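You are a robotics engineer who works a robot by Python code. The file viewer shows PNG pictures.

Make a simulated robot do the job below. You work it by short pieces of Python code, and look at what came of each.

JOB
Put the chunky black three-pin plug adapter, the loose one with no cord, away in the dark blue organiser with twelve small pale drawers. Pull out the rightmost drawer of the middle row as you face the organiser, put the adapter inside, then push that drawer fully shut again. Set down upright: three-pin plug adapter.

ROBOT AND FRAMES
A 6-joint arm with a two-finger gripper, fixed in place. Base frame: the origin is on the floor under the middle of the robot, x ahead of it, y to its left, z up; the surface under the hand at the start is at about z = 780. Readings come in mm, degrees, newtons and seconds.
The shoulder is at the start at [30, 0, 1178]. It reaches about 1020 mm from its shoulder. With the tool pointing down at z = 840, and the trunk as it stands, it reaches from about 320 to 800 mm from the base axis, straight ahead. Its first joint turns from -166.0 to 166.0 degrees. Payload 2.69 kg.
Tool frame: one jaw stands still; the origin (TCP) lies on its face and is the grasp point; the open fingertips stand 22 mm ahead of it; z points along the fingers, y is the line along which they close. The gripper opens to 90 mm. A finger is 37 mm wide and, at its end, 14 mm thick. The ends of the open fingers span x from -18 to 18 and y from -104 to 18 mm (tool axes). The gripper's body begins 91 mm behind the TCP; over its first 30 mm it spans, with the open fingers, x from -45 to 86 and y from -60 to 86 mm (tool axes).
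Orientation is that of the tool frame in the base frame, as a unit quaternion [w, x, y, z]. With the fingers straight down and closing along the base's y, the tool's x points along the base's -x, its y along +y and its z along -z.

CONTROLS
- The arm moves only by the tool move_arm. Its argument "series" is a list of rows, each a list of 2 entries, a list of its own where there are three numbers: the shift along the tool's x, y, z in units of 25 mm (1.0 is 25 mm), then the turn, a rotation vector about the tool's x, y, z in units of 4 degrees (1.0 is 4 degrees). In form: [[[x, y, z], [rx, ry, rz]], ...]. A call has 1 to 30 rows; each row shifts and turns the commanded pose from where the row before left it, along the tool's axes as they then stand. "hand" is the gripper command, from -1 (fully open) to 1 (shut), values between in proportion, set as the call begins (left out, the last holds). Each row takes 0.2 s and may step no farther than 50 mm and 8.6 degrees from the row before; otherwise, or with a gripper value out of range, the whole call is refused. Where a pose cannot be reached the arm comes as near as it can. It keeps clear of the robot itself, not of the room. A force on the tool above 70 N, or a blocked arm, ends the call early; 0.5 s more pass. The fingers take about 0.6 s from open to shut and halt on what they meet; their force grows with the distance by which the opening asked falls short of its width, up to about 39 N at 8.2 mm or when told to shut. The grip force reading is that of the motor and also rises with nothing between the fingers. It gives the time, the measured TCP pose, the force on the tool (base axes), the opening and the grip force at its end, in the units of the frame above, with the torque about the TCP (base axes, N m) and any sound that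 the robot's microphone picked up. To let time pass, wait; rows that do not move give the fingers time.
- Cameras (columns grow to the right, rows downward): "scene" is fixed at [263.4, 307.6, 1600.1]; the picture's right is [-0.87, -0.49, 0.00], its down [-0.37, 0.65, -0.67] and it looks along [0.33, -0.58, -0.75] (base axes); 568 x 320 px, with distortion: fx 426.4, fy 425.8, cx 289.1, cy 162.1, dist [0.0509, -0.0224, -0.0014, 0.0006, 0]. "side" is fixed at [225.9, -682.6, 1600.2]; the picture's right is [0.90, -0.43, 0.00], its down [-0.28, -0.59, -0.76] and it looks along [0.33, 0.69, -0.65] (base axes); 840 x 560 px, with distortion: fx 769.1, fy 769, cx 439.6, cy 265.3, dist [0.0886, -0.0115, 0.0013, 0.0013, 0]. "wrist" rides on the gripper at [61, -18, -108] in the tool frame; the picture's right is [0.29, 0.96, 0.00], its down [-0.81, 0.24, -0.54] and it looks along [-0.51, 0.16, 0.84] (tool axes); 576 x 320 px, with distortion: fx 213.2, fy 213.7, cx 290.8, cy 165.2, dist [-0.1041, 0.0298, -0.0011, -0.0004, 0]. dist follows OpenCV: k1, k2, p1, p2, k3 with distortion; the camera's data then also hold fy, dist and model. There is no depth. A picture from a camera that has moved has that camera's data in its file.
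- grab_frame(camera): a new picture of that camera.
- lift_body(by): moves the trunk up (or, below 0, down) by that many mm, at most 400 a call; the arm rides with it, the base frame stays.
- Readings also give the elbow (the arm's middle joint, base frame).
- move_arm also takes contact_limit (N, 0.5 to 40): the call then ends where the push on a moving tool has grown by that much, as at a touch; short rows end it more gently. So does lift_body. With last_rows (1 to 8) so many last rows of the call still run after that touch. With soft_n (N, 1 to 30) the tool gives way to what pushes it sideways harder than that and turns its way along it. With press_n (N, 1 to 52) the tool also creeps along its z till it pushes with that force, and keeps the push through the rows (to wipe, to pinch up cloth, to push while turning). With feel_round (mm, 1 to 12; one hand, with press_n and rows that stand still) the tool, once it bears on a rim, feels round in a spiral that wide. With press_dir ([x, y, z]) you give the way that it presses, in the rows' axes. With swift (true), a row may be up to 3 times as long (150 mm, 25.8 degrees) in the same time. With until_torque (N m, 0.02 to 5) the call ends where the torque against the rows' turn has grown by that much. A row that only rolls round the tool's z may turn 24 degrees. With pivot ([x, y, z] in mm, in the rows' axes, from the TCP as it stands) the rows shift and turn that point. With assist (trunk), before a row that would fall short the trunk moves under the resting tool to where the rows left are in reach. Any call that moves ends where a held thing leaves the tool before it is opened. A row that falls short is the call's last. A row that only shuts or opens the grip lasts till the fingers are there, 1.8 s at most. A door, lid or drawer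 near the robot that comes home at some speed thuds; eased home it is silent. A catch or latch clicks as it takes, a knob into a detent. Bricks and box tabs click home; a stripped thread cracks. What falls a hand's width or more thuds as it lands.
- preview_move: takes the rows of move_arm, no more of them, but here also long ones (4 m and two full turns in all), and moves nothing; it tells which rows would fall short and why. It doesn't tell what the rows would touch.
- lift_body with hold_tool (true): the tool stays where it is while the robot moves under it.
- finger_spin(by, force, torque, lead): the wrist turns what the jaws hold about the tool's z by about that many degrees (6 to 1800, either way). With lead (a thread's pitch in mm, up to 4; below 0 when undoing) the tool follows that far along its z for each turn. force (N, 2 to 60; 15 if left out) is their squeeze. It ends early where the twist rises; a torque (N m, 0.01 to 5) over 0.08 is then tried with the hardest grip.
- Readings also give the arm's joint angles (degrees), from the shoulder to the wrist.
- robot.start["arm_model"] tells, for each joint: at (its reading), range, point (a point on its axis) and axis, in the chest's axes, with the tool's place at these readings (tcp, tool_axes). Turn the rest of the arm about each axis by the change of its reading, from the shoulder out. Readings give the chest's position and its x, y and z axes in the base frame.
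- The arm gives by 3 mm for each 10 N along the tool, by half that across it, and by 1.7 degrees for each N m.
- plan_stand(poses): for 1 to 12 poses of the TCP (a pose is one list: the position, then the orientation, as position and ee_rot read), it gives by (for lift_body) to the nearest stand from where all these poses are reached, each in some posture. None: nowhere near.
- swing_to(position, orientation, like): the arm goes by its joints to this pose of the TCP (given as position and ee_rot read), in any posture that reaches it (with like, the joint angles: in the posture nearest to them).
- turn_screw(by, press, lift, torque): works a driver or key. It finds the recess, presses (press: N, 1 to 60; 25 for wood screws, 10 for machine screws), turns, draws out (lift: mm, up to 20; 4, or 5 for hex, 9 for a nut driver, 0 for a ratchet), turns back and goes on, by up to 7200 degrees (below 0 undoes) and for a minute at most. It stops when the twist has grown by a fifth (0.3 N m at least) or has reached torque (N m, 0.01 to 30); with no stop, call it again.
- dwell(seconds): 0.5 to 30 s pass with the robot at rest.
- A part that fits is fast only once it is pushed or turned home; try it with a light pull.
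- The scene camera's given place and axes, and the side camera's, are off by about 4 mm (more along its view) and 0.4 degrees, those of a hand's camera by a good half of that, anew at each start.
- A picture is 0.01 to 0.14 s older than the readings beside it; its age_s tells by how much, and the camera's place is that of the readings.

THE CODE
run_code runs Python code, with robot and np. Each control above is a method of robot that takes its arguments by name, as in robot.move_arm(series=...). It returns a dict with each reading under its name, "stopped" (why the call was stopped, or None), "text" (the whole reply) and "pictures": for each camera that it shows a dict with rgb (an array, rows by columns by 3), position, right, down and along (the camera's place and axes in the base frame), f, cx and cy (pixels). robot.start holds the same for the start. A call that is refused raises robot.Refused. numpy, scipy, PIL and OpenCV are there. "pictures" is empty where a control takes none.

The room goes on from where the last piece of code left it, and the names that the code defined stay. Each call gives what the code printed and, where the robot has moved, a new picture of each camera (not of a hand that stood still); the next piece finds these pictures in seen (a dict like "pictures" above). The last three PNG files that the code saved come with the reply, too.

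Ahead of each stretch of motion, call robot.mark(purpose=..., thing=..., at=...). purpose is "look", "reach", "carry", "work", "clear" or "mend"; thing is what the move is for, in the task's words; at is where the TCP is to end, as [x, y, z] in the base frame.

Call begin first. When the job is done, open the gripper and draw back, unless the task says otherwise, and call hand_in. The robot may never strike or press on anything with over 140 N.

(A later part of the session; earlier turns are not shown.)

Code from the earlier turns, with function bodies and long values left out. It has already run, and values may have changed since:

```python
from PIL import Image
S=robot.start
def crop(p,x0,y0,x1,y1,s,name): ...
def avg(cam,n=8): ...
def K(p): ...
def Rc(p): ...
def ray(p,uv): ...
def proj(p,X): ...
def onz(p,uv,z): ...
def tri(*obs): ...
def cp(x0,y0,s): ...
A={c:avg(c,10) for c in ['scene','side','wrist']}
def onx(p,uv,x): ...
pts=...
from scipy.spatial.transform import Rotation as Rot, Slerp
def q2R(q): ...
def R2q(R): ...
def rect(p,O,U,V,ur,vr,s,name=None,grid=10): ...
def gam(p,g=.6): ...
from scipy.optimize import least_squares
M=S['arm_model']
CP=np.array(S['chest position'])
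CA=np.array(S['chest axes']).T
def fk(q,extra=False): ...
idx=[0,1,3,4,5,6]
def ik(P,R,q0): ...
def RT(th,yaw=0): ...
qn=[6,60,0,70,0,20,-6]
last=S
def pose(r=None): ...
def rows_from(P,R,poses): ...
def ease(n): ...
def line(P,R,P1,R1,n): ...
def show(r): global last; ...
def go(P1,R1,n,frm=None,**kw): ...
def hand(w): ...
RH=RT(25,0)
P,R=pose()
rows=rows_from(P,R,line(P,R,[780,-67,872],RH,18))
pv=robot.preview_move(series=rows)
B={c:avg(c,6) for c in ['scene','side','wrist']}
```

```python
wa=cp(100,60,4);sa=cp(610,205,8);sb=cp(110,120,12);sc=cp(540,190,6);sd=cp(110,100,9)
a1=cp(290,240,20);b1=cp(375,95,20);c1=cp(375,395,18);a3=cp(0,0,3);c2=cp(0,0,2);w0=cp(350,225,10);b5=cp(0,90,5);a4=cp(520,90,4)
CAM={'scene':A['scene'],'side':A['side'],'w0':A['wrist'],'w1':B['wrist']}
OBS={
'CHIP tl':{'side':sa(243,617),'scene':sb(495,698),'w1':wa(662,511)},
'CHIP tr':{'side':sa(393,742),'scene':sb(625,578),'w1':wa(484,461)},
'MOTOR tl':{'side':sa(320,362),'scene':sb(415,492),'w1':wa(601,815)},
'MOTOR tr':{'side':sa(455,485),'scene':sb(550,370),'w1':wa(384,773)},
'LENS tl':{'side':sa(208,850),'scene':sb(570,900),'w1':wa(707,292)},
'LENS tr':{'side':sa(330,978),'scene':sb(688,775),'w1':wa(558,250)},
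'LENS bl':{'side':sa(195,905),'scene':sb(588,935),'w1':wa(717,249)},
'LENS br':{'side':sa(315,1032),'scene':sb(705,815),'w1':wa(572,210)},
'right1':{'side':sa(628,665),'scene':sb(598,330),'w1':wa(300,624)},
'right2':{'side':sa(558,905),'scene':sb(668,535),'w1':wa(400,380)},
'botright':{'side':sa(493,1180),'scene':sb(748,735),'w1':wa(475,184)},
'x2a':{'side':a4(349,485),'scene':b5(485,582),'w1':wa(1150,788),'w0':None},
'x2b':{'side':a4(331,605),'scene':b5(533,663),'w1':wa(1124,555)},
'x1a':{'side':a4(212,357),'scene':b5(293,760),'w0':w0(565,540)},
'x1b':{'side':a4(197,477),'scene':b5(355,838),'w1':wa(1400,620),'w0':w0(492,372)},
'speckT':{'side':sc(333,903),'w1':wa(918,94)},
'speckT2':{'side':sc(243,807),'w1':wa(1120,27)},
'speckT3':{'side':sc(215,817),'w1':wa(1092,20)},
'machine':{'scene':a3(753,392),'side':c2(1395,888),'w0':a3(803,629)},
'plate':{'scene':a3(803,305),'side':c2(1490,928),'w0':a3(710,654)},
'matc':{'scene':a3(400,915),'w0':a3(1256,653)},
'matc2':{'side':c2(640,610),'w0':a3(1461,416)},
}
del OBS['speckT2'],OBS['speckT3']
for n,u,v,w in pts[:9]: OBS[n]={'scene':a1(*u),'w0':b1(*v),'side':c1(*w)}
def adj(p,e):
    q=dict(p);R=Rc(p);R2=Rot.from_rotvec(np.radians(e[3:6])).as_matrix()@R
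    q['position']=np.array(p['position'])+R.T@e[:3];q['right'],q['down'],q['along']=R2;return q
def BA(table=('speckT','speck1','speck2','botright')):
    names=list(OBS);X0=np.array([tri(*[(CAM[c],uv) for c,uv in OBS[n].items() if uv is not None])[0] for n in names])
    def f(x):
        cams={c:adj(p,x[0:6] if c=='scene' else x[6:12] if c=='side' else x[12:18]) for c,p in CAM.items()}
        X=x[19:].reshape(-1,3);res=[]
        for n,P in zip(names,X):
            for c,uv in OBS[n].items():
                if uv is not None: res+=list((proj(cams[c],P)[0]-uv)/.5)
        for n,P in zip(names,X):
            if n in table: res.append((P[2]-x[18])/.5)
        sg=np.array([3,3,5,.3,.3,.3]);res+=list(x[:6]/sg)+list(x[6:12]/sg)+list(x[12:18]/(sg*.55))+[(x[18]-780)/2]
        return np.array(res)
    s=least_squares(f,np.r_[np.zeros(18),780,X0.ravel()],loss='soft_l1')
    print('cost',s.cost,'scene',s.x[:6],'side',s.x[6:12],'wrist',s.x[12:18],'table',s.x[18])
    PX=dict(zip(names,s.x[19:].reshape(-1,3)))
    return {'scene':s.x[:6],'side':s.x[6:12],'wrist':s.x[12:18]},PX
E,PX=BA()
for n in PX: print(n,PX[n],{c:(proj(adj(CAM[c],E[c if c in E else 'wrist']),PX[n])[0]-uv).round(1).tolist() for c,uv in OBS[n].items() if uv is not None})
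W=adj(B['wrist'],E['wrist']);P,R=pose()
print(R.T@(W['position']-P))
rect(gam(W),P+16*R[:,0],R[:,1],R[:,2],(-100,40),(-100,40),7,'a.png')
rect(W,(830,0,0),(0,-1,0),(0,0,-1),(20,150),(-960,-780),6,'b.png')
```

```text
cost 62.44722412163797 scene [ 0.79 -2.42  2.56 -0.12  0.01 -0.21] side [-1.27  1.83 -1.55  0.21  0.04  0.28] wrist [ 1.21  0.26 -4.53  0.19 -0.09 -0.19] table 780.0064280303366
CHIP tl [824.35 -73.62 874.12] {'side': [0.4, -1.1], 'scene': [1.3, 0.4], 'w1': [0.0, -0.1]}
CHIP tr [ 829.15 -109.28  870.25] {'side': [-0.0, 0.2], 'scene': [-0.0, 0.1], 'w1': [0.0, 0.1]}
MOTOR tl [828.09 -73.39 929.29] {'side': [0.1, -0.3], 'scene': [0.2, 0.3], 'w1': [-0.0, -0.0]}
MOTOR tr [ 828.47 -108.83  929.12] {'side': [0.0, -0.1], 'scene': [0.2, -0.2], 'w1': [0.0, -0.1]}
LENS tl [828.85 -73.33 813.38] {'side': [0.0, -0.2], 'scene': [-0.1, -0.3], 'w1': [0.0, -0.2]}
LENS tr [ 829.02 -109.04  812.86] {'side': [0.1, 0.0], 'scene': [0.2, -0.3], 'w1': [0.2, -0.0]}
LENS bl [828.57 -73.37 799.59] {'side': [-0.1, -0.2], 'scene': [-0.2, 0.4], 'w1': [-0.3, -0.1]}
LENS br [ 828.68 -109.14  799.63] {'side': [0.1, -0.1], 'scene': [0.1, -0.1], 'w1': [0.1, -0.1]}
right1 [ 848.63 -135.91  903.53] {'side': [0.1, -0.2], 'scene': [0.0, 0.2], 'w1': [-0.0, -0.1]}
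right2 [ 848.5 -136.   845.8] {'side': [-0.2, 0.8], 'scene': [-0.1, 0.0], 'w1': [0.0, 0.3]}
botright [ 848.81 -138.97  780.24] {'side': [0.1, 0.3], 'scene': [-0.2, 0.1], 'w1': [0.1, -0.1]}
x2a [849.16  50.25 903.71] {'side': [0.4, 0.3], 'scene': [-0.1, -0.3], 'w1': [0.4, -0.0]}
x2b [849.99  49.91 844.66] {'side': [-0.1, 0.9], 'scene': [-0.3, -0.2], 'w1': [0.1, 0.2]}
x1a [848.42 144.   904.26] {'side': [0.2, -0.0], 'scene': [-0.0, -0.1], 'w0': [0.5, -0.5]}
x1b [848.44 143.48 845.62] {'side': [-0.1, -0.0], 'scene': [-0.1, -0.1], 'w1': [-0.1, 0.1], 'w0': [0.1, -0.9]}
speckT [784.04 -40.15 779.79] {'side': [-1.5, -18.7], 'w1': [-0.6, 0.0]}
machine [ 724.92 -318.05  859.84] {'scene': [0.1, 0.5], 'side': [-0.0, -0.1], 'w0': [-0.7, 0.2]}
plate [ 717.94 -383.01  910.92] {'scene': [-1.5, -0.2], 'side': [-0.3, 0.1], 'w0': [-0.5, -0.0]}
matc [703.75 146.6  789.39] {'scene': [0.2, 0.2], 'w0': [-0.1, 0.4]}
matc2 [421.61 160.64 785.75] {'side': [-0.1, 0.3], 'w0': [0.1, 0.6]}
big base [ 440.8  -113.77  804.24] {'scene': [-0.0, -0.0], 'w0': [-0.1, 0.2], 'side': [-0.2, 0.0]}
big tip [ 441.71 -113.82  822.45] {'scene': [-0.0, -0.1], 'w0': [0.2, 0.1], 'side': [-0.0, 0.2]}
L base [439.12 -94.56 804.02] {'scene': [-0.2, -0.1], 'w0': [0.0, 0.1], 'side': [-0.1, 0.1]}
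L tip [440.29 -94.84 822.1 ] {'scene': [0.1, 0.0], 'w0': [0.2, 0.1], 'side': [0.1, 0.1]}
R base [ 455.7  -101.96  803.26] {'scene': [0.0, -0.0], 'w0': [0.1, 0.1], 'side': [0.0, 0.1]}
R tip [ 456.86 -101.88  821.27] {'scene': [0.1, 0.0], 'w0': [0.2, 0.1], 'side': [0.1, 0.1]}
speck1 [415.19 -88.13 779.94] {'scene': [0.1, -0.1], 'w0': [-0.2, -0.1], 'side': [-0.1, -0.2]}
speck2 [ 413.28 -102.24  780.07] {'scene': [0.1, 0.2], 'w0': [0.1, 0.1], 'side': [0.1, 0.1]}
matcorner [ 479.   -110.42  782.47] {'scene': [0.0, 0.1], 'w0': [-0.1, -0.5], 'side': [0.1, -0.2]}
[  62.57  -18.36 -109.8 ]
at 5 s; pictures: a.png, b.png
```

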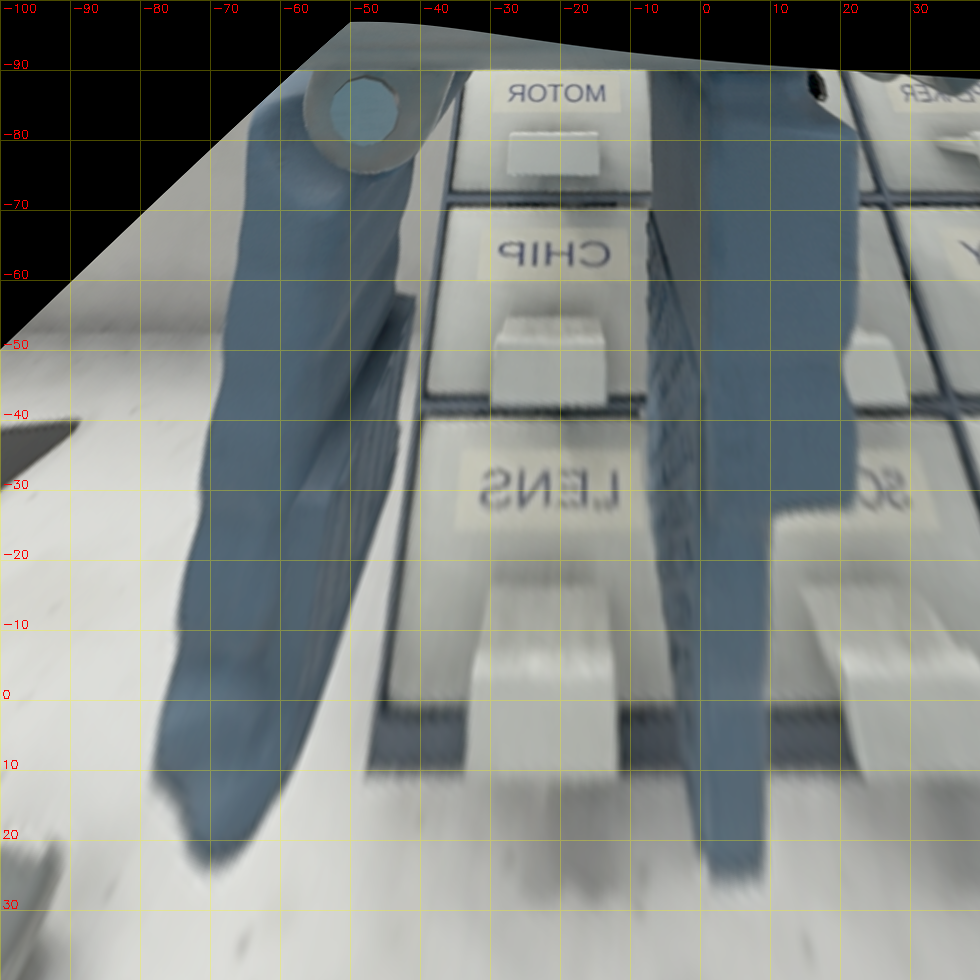

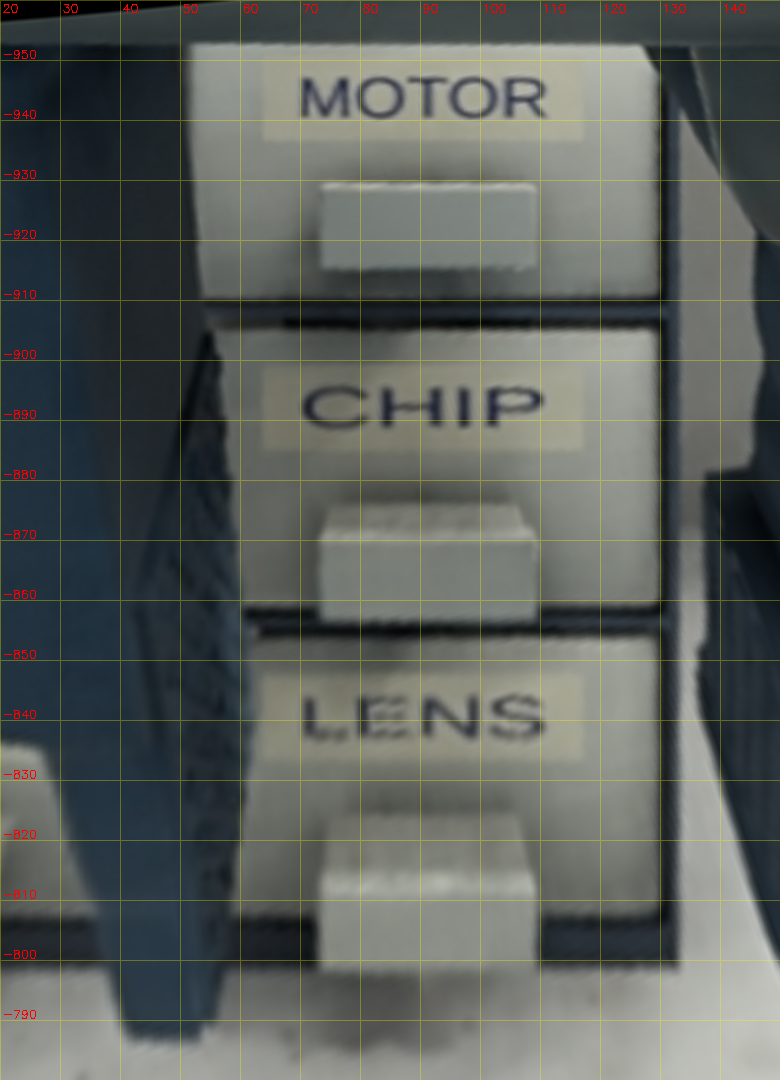

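```python
del OBS['speckT'],OBS['CHIP tl']
E,PX=BA()
for n in ['CHIP tr','MOTOR tl','LENS tl','right1','right2','x1b','big base','L base','R base']: print(n,PX[n])
def cal(p,c): return adj(p,E[c])
r=go([819,-72.2,864],RH,6)
B={c:cal(avg(c,4),c) for c in ['scene','side','wrist']}
crop(B['wrist'],140,70,380,260,6,'a.png')
crop(B['side'],580,220,720,370,7,'b.png')
```

```text
cost 18.826144586827915 scene [ 0.84 -2.94  2.32 -0.11  0.01 -0.15] side [-1.62  1.47 -1.49  0.25  0.01  0.29] wrist [ 1.2   0.12 -4.47  0.19 -0.05 -0.19] table 780.1948258914977
CHIP tr [ 829.47 -109.52  869.94]
MOTOR tl [828.34 -73.53 929.11]
LENS tl [829.23 -73.53 812.9 ]
right1 [ 848.89 -136.17  903.34]
right2 [ 848.8  -136.28  845.51]
x1b [848.65 143.3  845.27]
big base [ 440.83 -114.35  804.26]
L base [439.16 -95.14 804.01]
R base [ 455.74 -102.54  803.25]
t: 6.3
position: [819.3, -70.6, 861.3]
ee_rot: [0.218, 0.004, 0.976, -0.001]
force: [-0.1, -0.6, -0.2]
moment: [-0.01, -0.02, 0.02]
grip_width: 56.2
grasp_force: 0.2
joint angles: [5.8, 66.0, 0.0, 66.9, 6.1, 21.9, -10.6]
elbow: [414.4, -40.3, 1306.3]
joints allow a turn about the tool's z of: [180.0, -160.0]
trunk travel left (down, up): [-247.0, 293.0]
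chest position: [5.7, -0.5, 1178.0]
chest axes: [[1.0, 0.0, -0.0044], [0.0, 1.0, 0.0003], [0.0044, -0.0003, 1.0]]
at 6 s; pictures: scene, wrist, side, a.png, b.png
```

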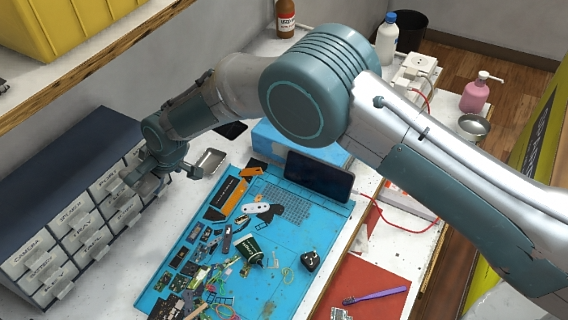

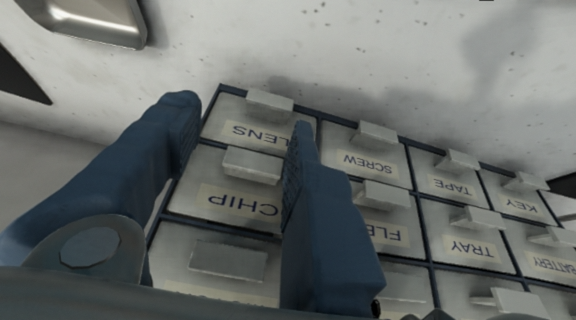

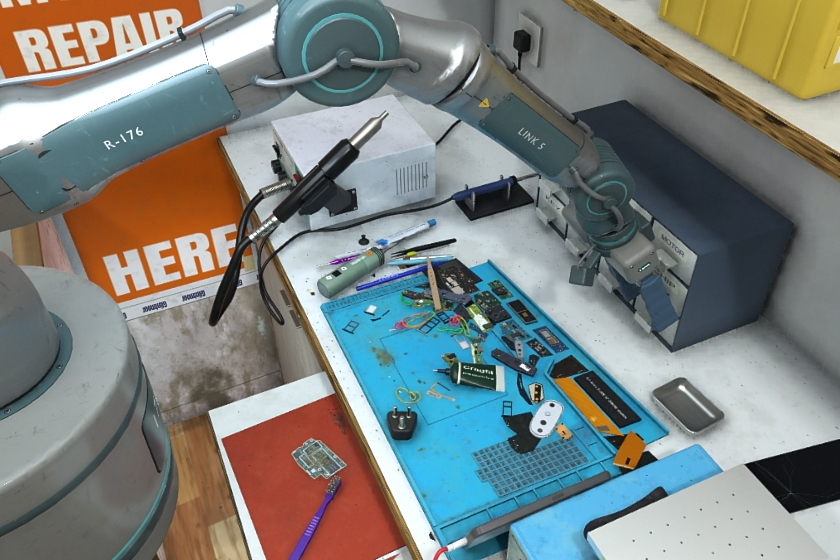

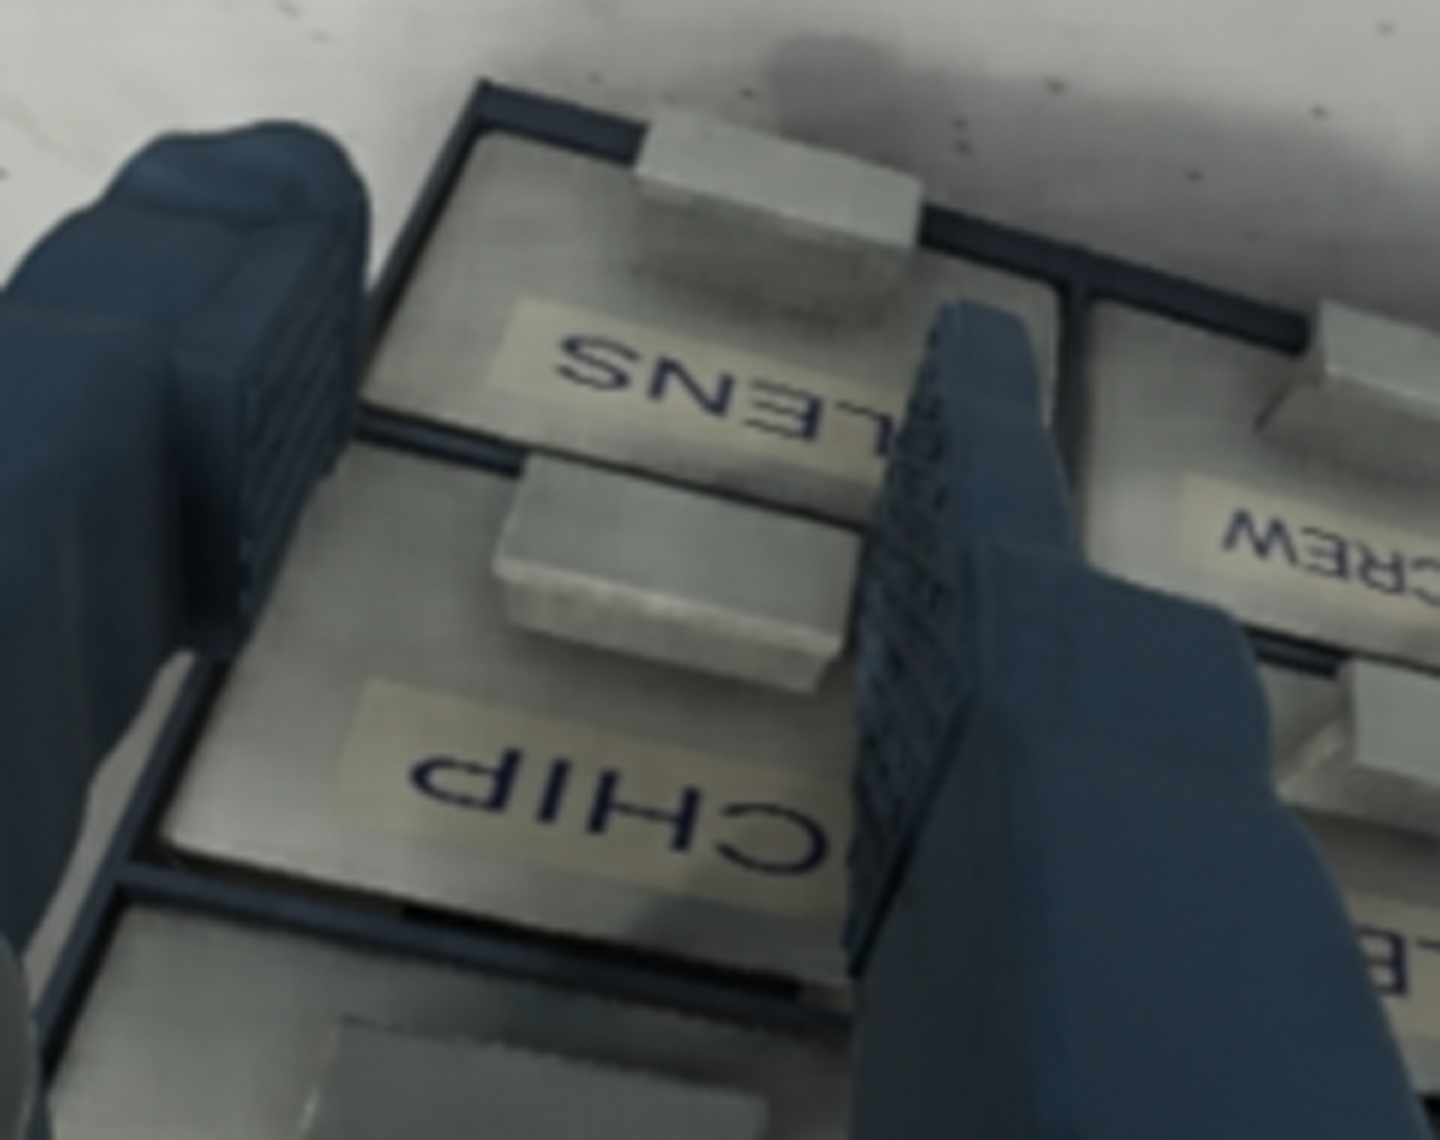

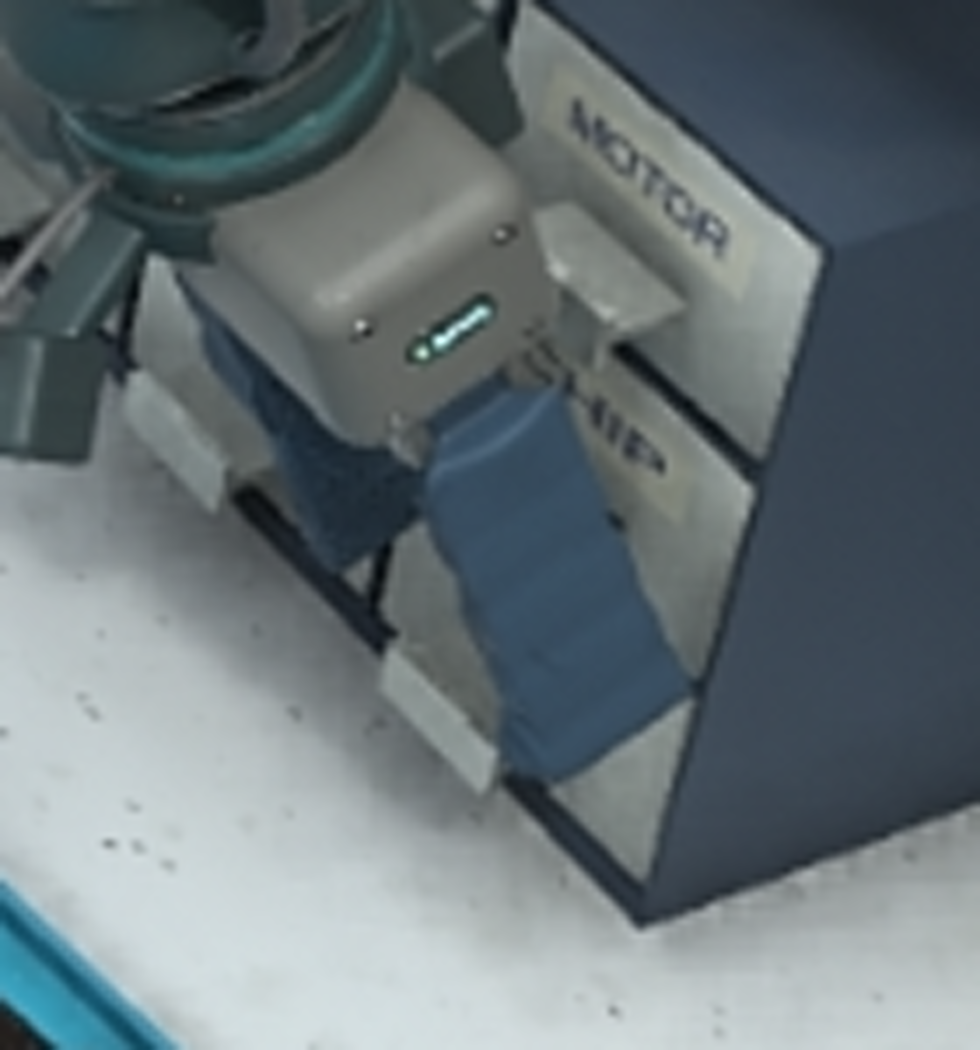

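```python
w=cp(140,70,6);P,R=pose()
for n,uv in [('tl',(843,640)),('tr',(492,565)),('bl',(862,532)),('br',(533,455))]:
    X=onx(B['wrist'],w(*uv),828.8);print(n,X,R.T@(X-P))
print(tri((B['wrist'],w(482,78)),(cal(CAM['w1'],'wrist'),wa(475,184))),tri((B['wrist'],w(118,878)),(cal(CAM['w1'],'wrist'),wa(300,624))))
print(fk(last['joint angles'])[0])
```

```text
tl [828.8  -72.98 870.28] [-12.43  -2.3   -4.07]
tr [ 828.8  -109.11  871.28] [-13.13 -38.44  -4.85]
bl [828.8  -72.9  856.52] [-6.58 -2.22  8.38]
br [ 828.8  -108.92  857.17] [ -7.12 -38.24   7.92]
(array([ 840.8, -136.5,  788. ]), [0.3, 0.3]) (array([ 826.5, -129.4,  909.4]), [0.2, 0.2])
[816.28 -70.49 866.12]
at 6 s; pictures: none, as the robot has not moved
```

```python
def rel(d,n,hold=0,**kw):
    P,R=pose();rows=rows_from(P,R,line(P,R,P+np.array(d,float),R,n))+[[[0,0,0],[0,0,0]]]*hold
    r=robot.move_arm(series=rows,**kw);show(r);return r
r=rel([0,-2.4,1],1,hold=2,hand=hand(28))
B={c:cal(avg(c,3),c) for c in ['wrist']}
crop(B['wrist'],140,70,380,260,6,'a.png')
```

```text
t: 7.0
position: [820.7, -71.8, 862.3]
ee_rot: [0.217, 0.004, 0.976, -0.001]
force: [-0.5, 1.6, -0.1]
mean force: [0.21, 2.56, 0.27]
moment: [0.0, -0.01, 0.07]
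grip_width: 35.3
grasp_force: 35.0
joint angles: [6.0, 66.0, 0.0, 66.8, 6.3, 22.2, -10.9]
elbow: [411.6, -40.9, 1305.0]
joints allow a turn about the tool's z of: [180.0, -160.0]
trunk travel left (down, up): [-247.0, 293.0]
chest position: [5.7, -0.2, 1178.0]
chest axes: [[1.0, 0.0002, -0.0044], [-0.0002, 1.0, 0.0001], [0.0044, -0.0001, 1.0]]
at 7 s; pictures: scene, wrist, side, a.png
```

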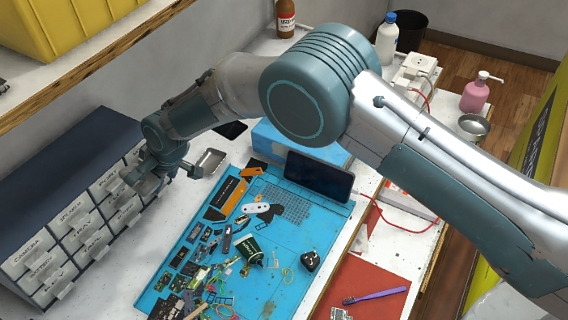

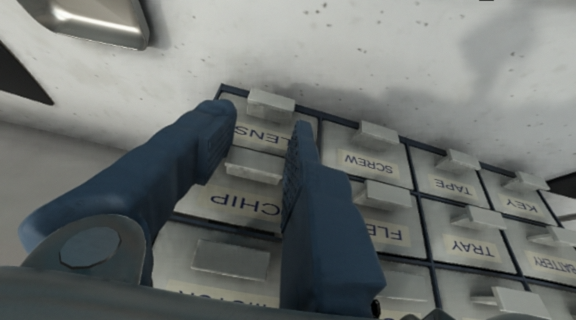

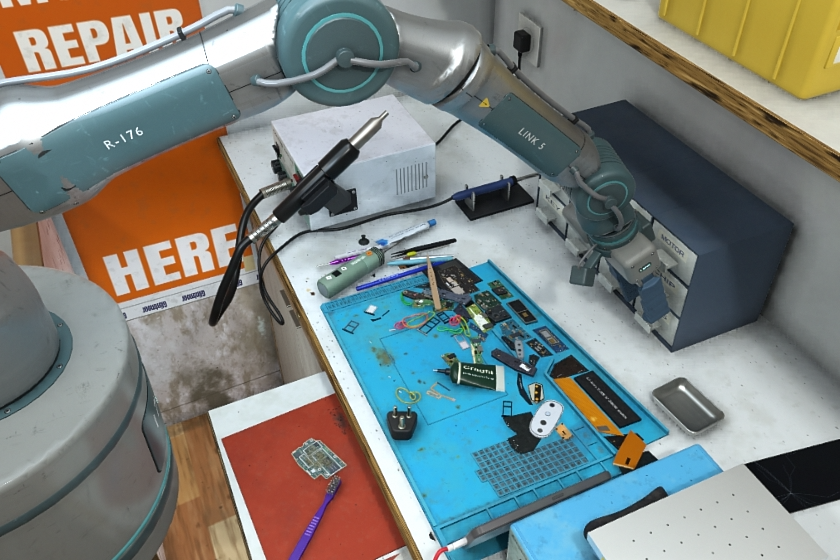

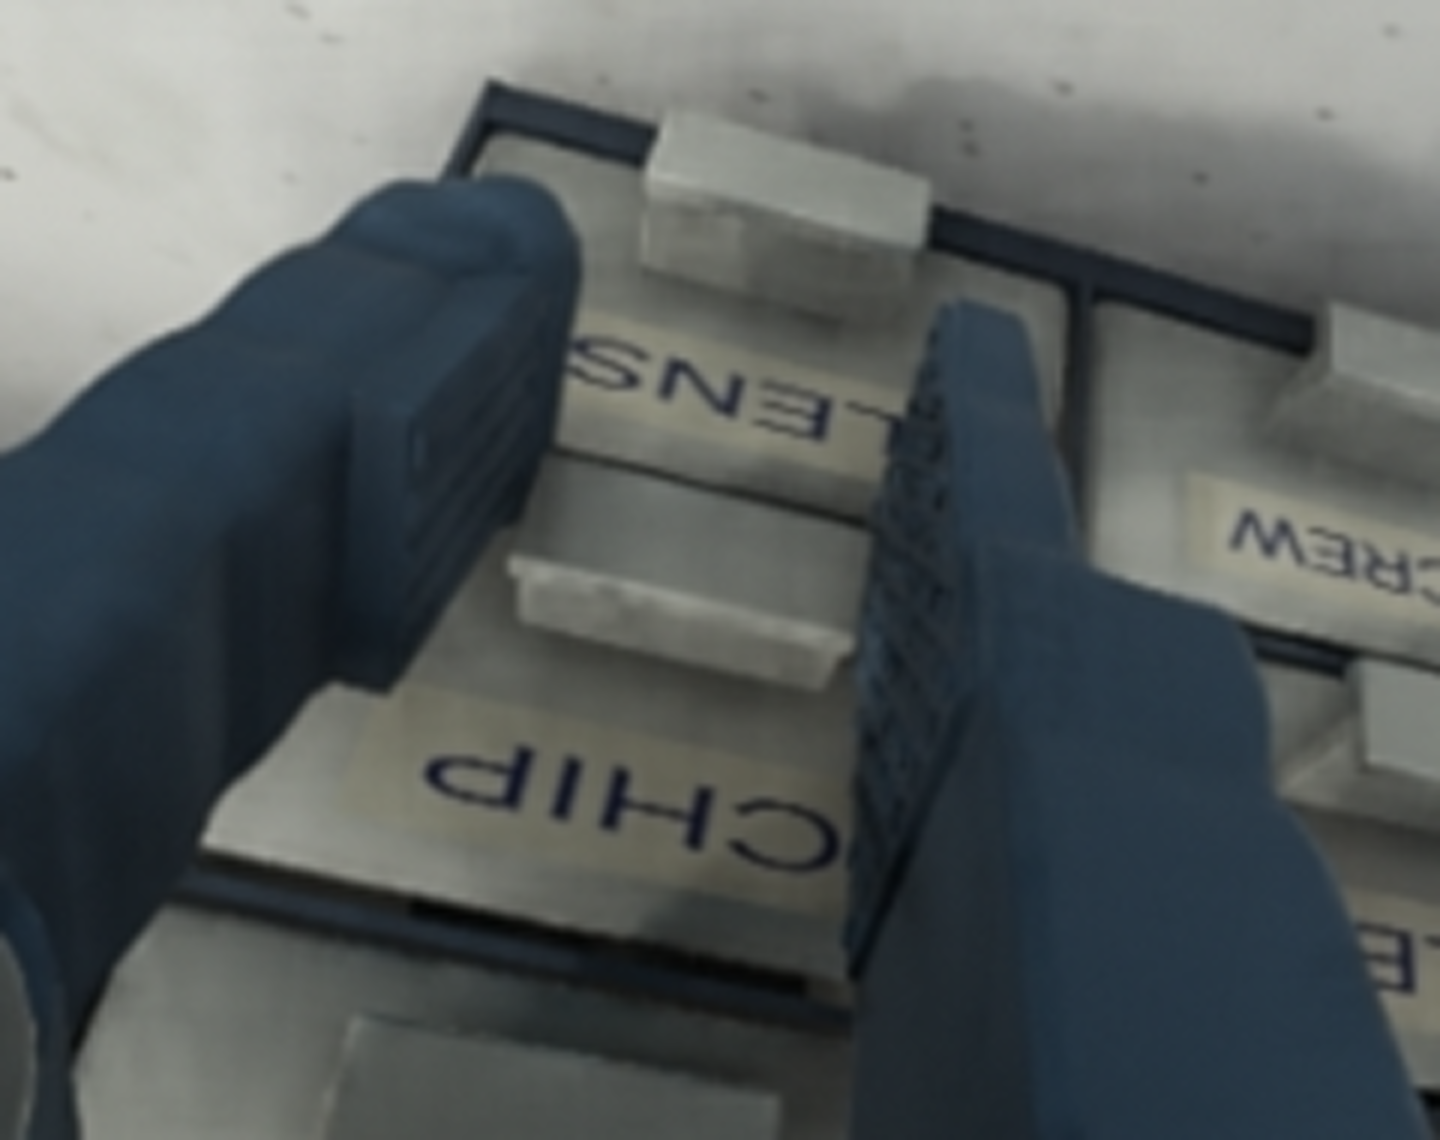

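```python
robot.mark(purpose='work',thing='rightmost drawer of the middle row',at=[721,-72,862])
r=rel([-100,0,0],14,contact_limit=14,soft_n=6)
B={c:cal(avg(c,4),c) for c in ['scene','side','wrist']}
crop(B['wrist'],100,60,460,320,4,'a.png')
crop(B['side'],540,220,720,370,7,'b.png')
crop(B['scene'],110,100,240,220,9,'c.png')
```

```text
t: 11.6
position: [720.3, -73.4, 862.4]
ee_rot: [0.217, 0.0, 0.976, -0.003]
force: [0.6, 4.7, 0.7]
moment: [-0.25, 0.12, -0.05]
grip_width: 34.6
grasp_force: 34.9
joint angles: [6.9, 55.4, 0.0, 92.4, 20.5, 7.5, -26.6]
elbow: [384.6, -44.0, 1375.9]
joints allow a turn about the tool's z of: [200.0, -150.0]
trunk travel left (down, up): [-247.0, 293.0]
chest position: [4.2, -0.2, 1177.6]
chest axes: [[1.0, 0.0, -0.004], [0.0, 1.0, -0.0002], [0.004, 0.0002, 1.0]]
at 12 s; pictures: scene, wrist, side, a.png, b.png, c.png
```

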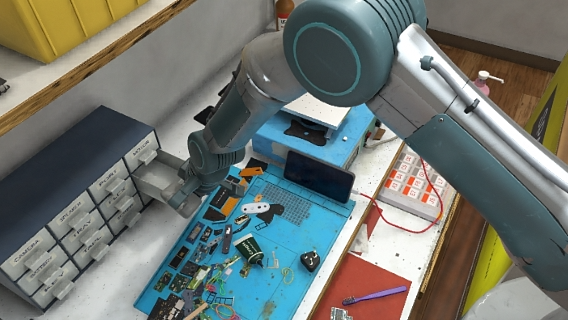

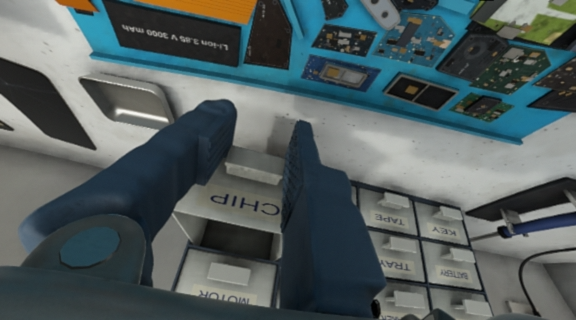

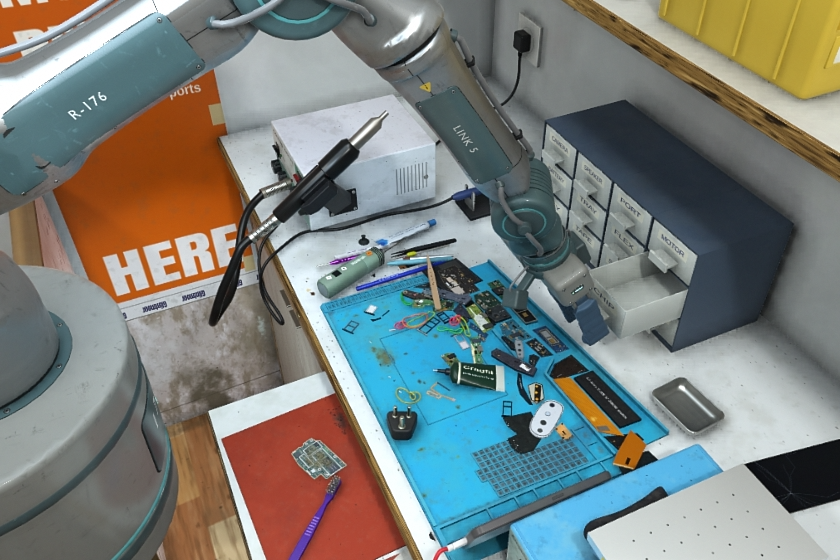

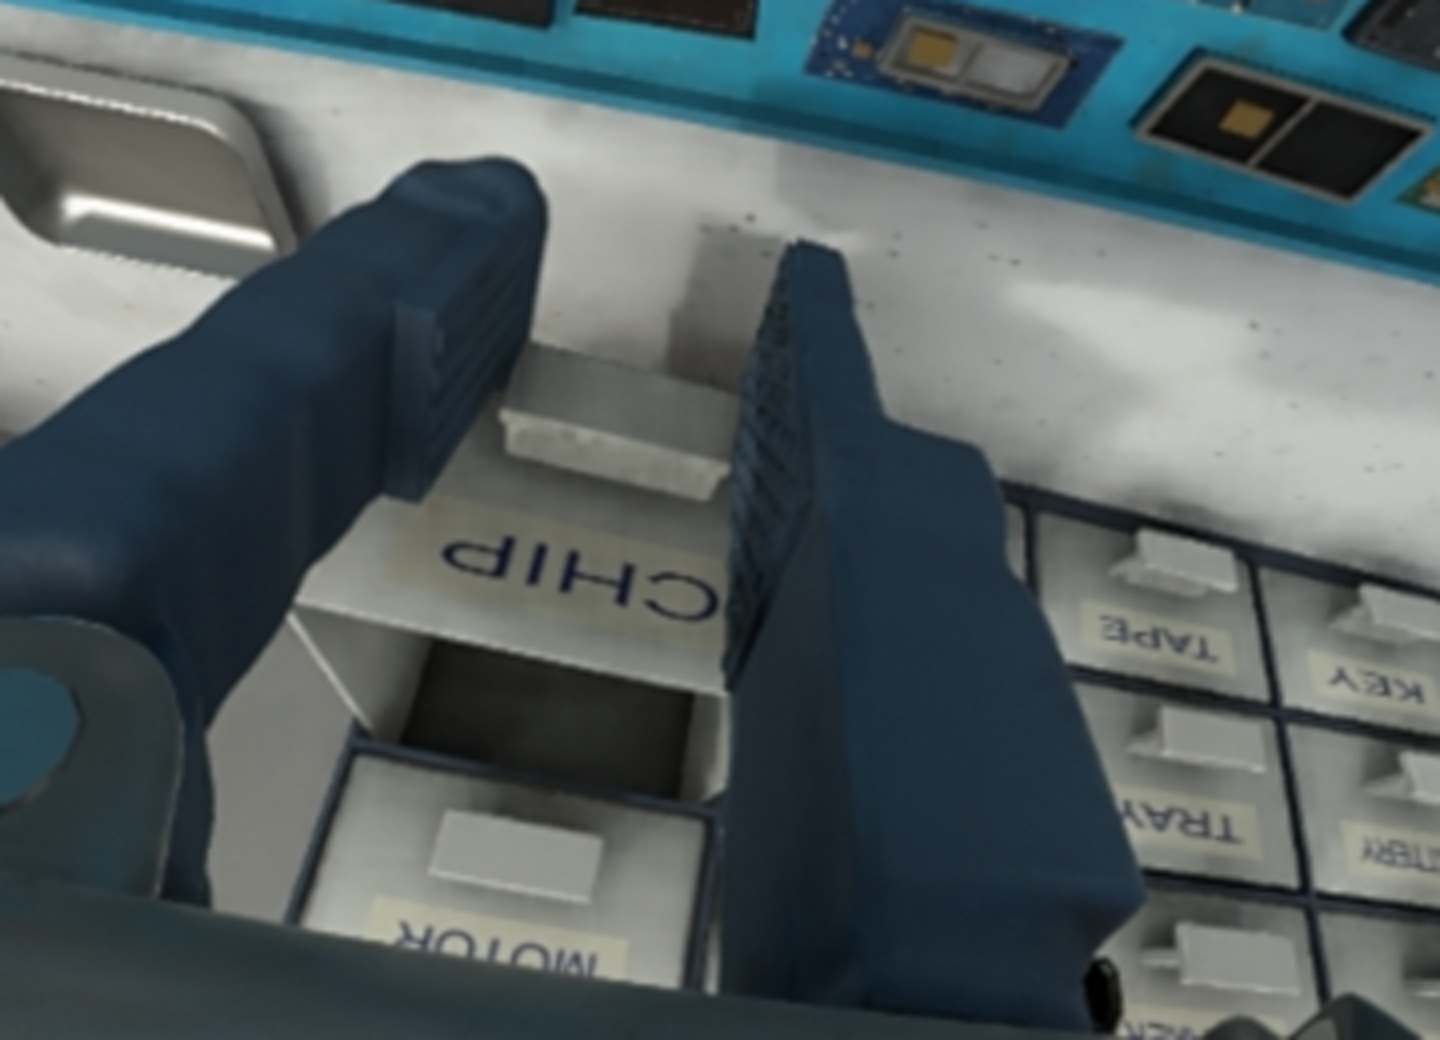

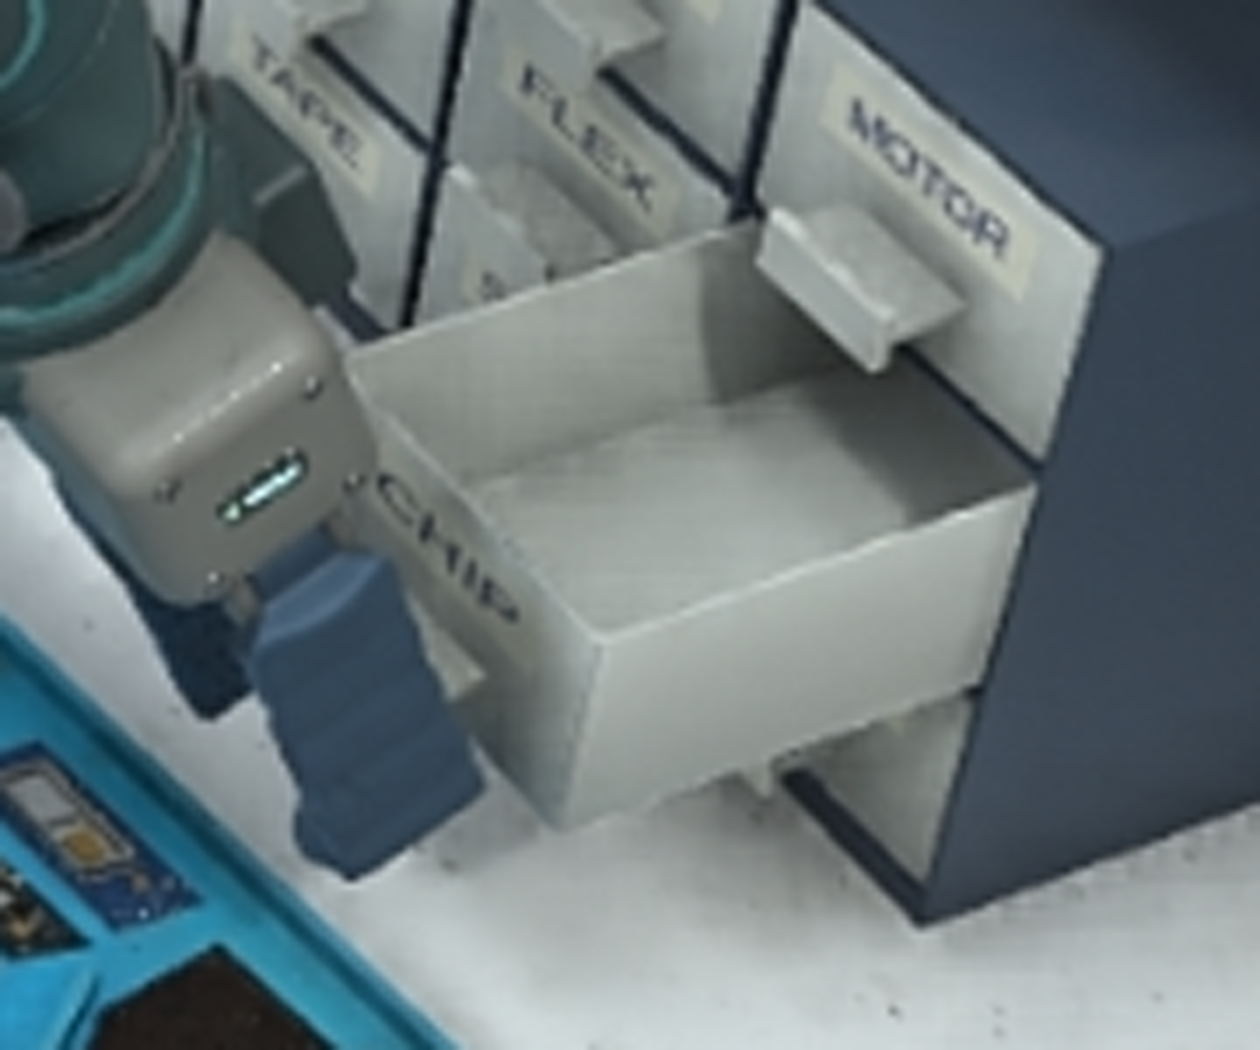

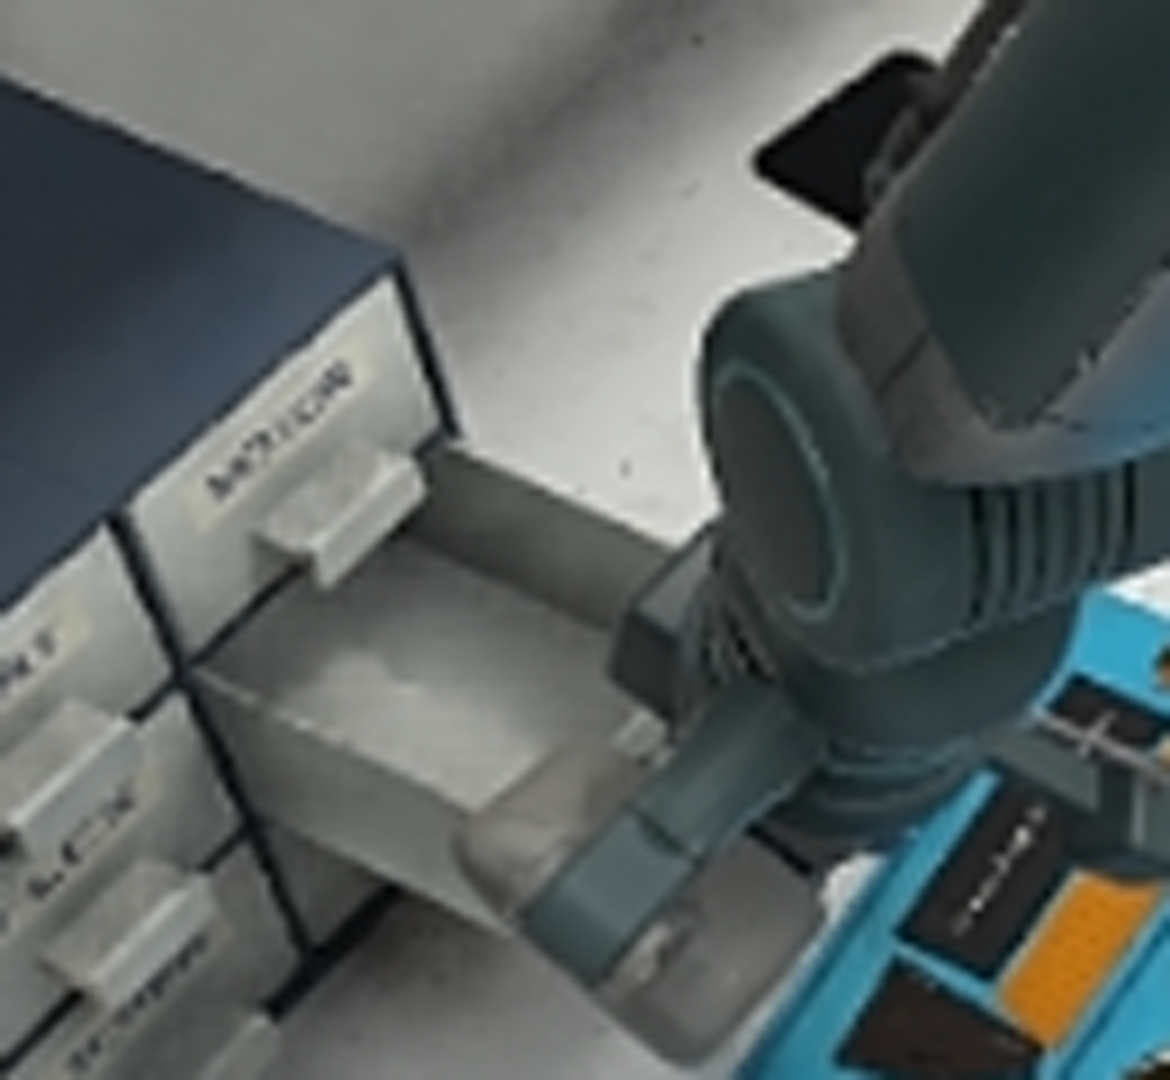

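```python
yaw=-24.0
U=np.array([np.cos(np.radians(yaw)),np.sin(np.radians(yaw)),0]);V=np.array([-U[1],U[0],0])
C=np.array([444.,-106.5,802.])
As=cal(A['side'],'side');Ac=cal(A['scene'],'scene');Aw=cal(A['wrist'],'wrist')
ims=[rect(gam(p),C,U,-V,(-35,35),(-35,35),8) for p in (As,Ac,Aw)]
C2=C.copy();C2[2]=783
ims2=[rect(gam(p),C2,U,-V,(-35,35),(-35,35),8) for p in (As,Ac,Aw)]
Image.fromarray(np.vstack([np.hstack(ims),np.hstack(ims2)])).save('a.png')
s=cp(540,220,7)
for n,uv in [('front right top',(600,642)),('front left top',(347,355)),('back right top',(1035,487)),('back left',(745,222))]: print(n,onz(B['side'],s(*uv),900.5))
def ony(p,uv,y):
    o,d=ray(p,uv); return o+d*(y-o[1])/d[1]
print('floor',ony(B['side'],s(480,482),-49),ony(B['side'],s(720,405),-49),'bottom',ony(B['side'],s(562,830),-135))
P,R=pose()
rect(gam(B['wrist']),P+17*R[:,0],R[:,1],R[:,2],(-100,40),(-100,40),7,'b.png')
```

```text
front right top [ 748.99 -137.05  900.5 ]
front left top [751.86 -49.69 900.5 ]
back right top [ 848.35 -136.33  900.5 ]
back left [846.9  -48.87 900.5 ]
floor [792.13 -49.   850.48] [851.65 -49.   849.31] bottom [ 751.92 -135.    847.24]
at 12 s; pictures: a.png, b.png
```

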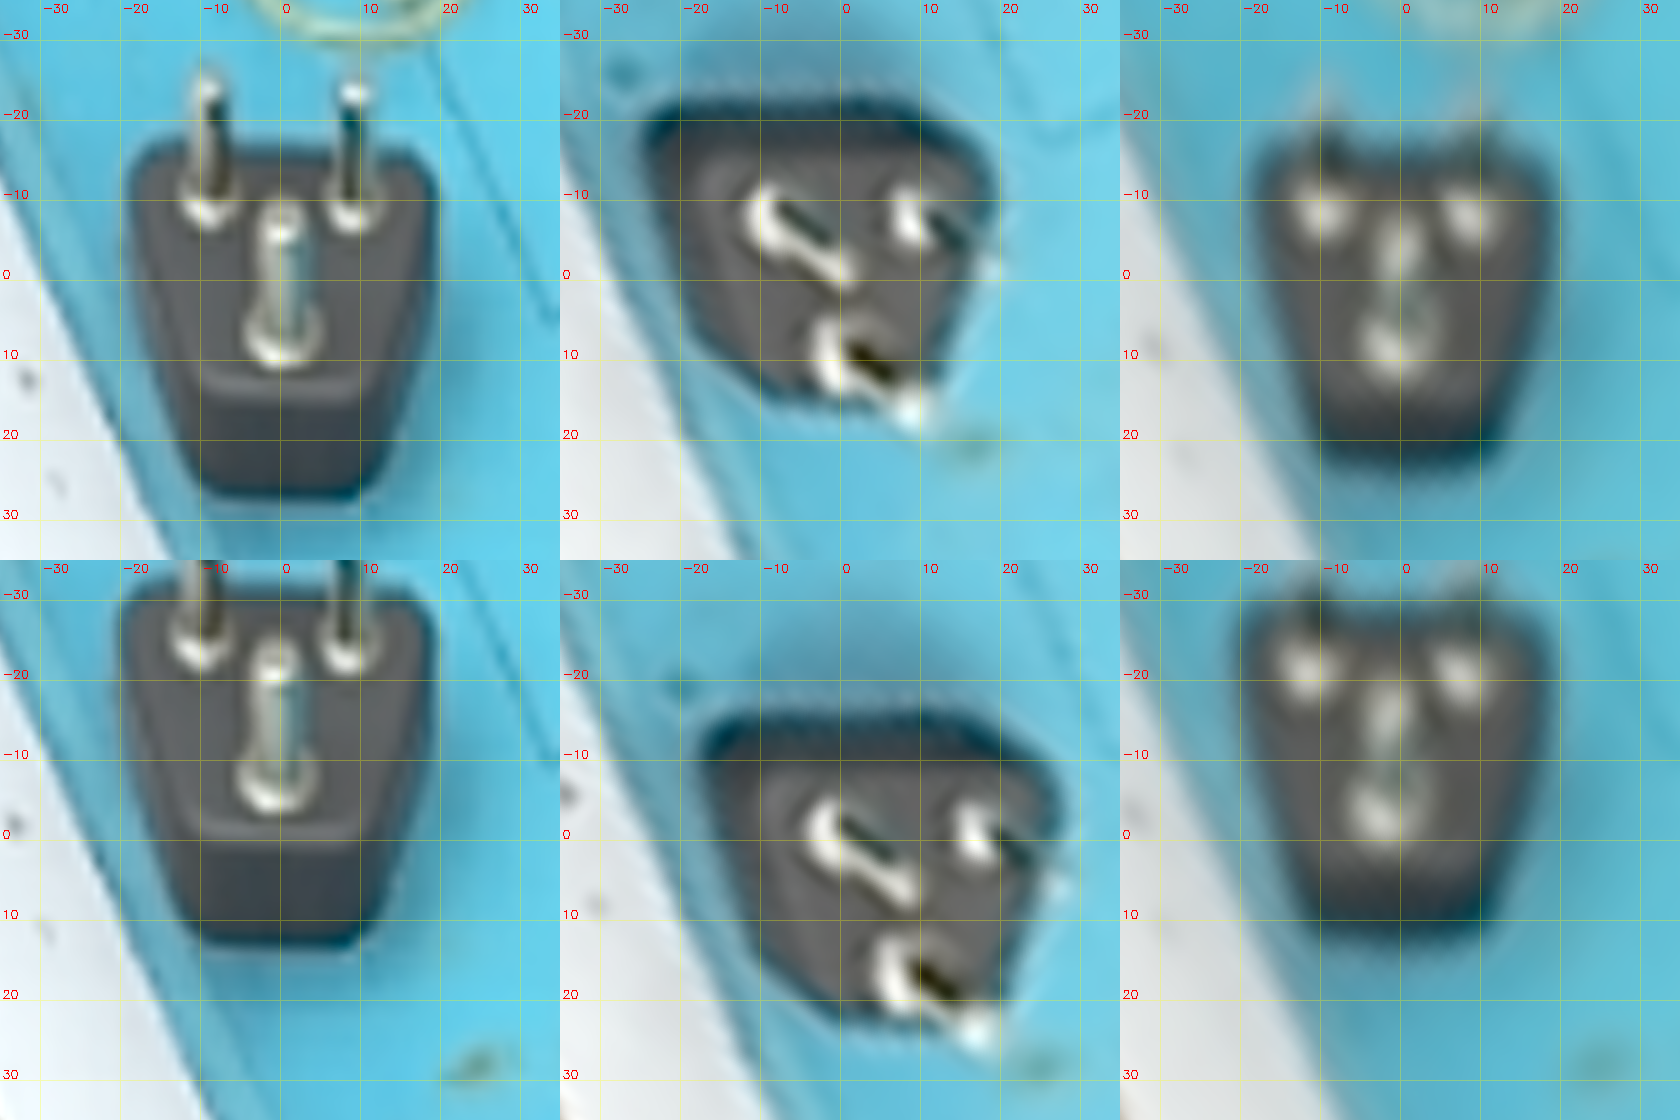

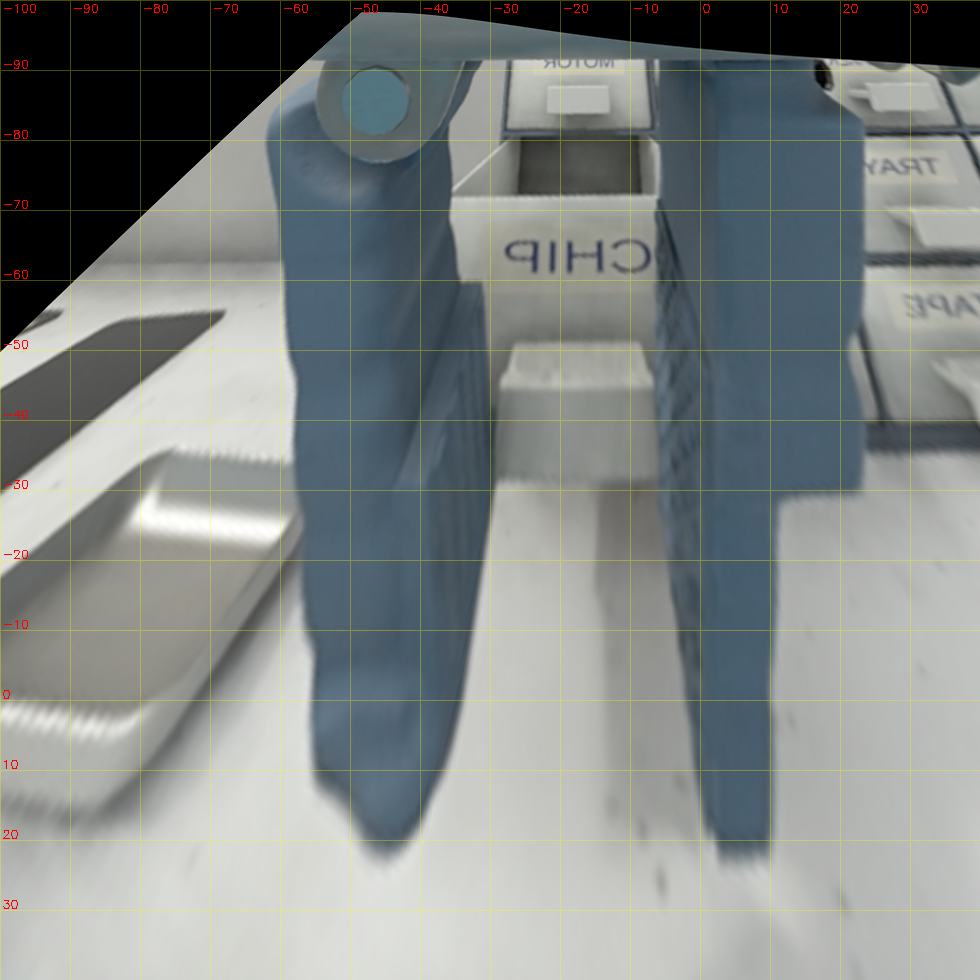

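```python
P,R=pose()
Wh=cal(avg('wrist',12),'wrist')
i1=rect(gam(Wh,.5),P-15*R[:,0],R[:,1],R[:,2],(-70,30),(-50,35),8)
i2=rect(gam(Wh,.5),P+15*R[:,0],R[:,1],R[:,2],(-70,30),(-50,35),8)
Image.fromarray(np.hstack([i1,i2])).save('a.png')
q=dict(Wh);q['rgb']=np.clip(Wh['rgb'].astype(float)*2.6,0,255).astype(np.uint8)
crop(q,130,85,330,235,7,'b.png')
C3=np.array([440.,-110,785.])
ims=[rect(p,C3,(1,0,0),(0,-1,0),(-35,35),(-60,70),7) for p in (B['side'],B['scene'],Aw)]
Image.fromarray(np.hstack(ims)).save('c.png')
```

```text
at 12 s; pictures: a.png, b.png, c.png
```

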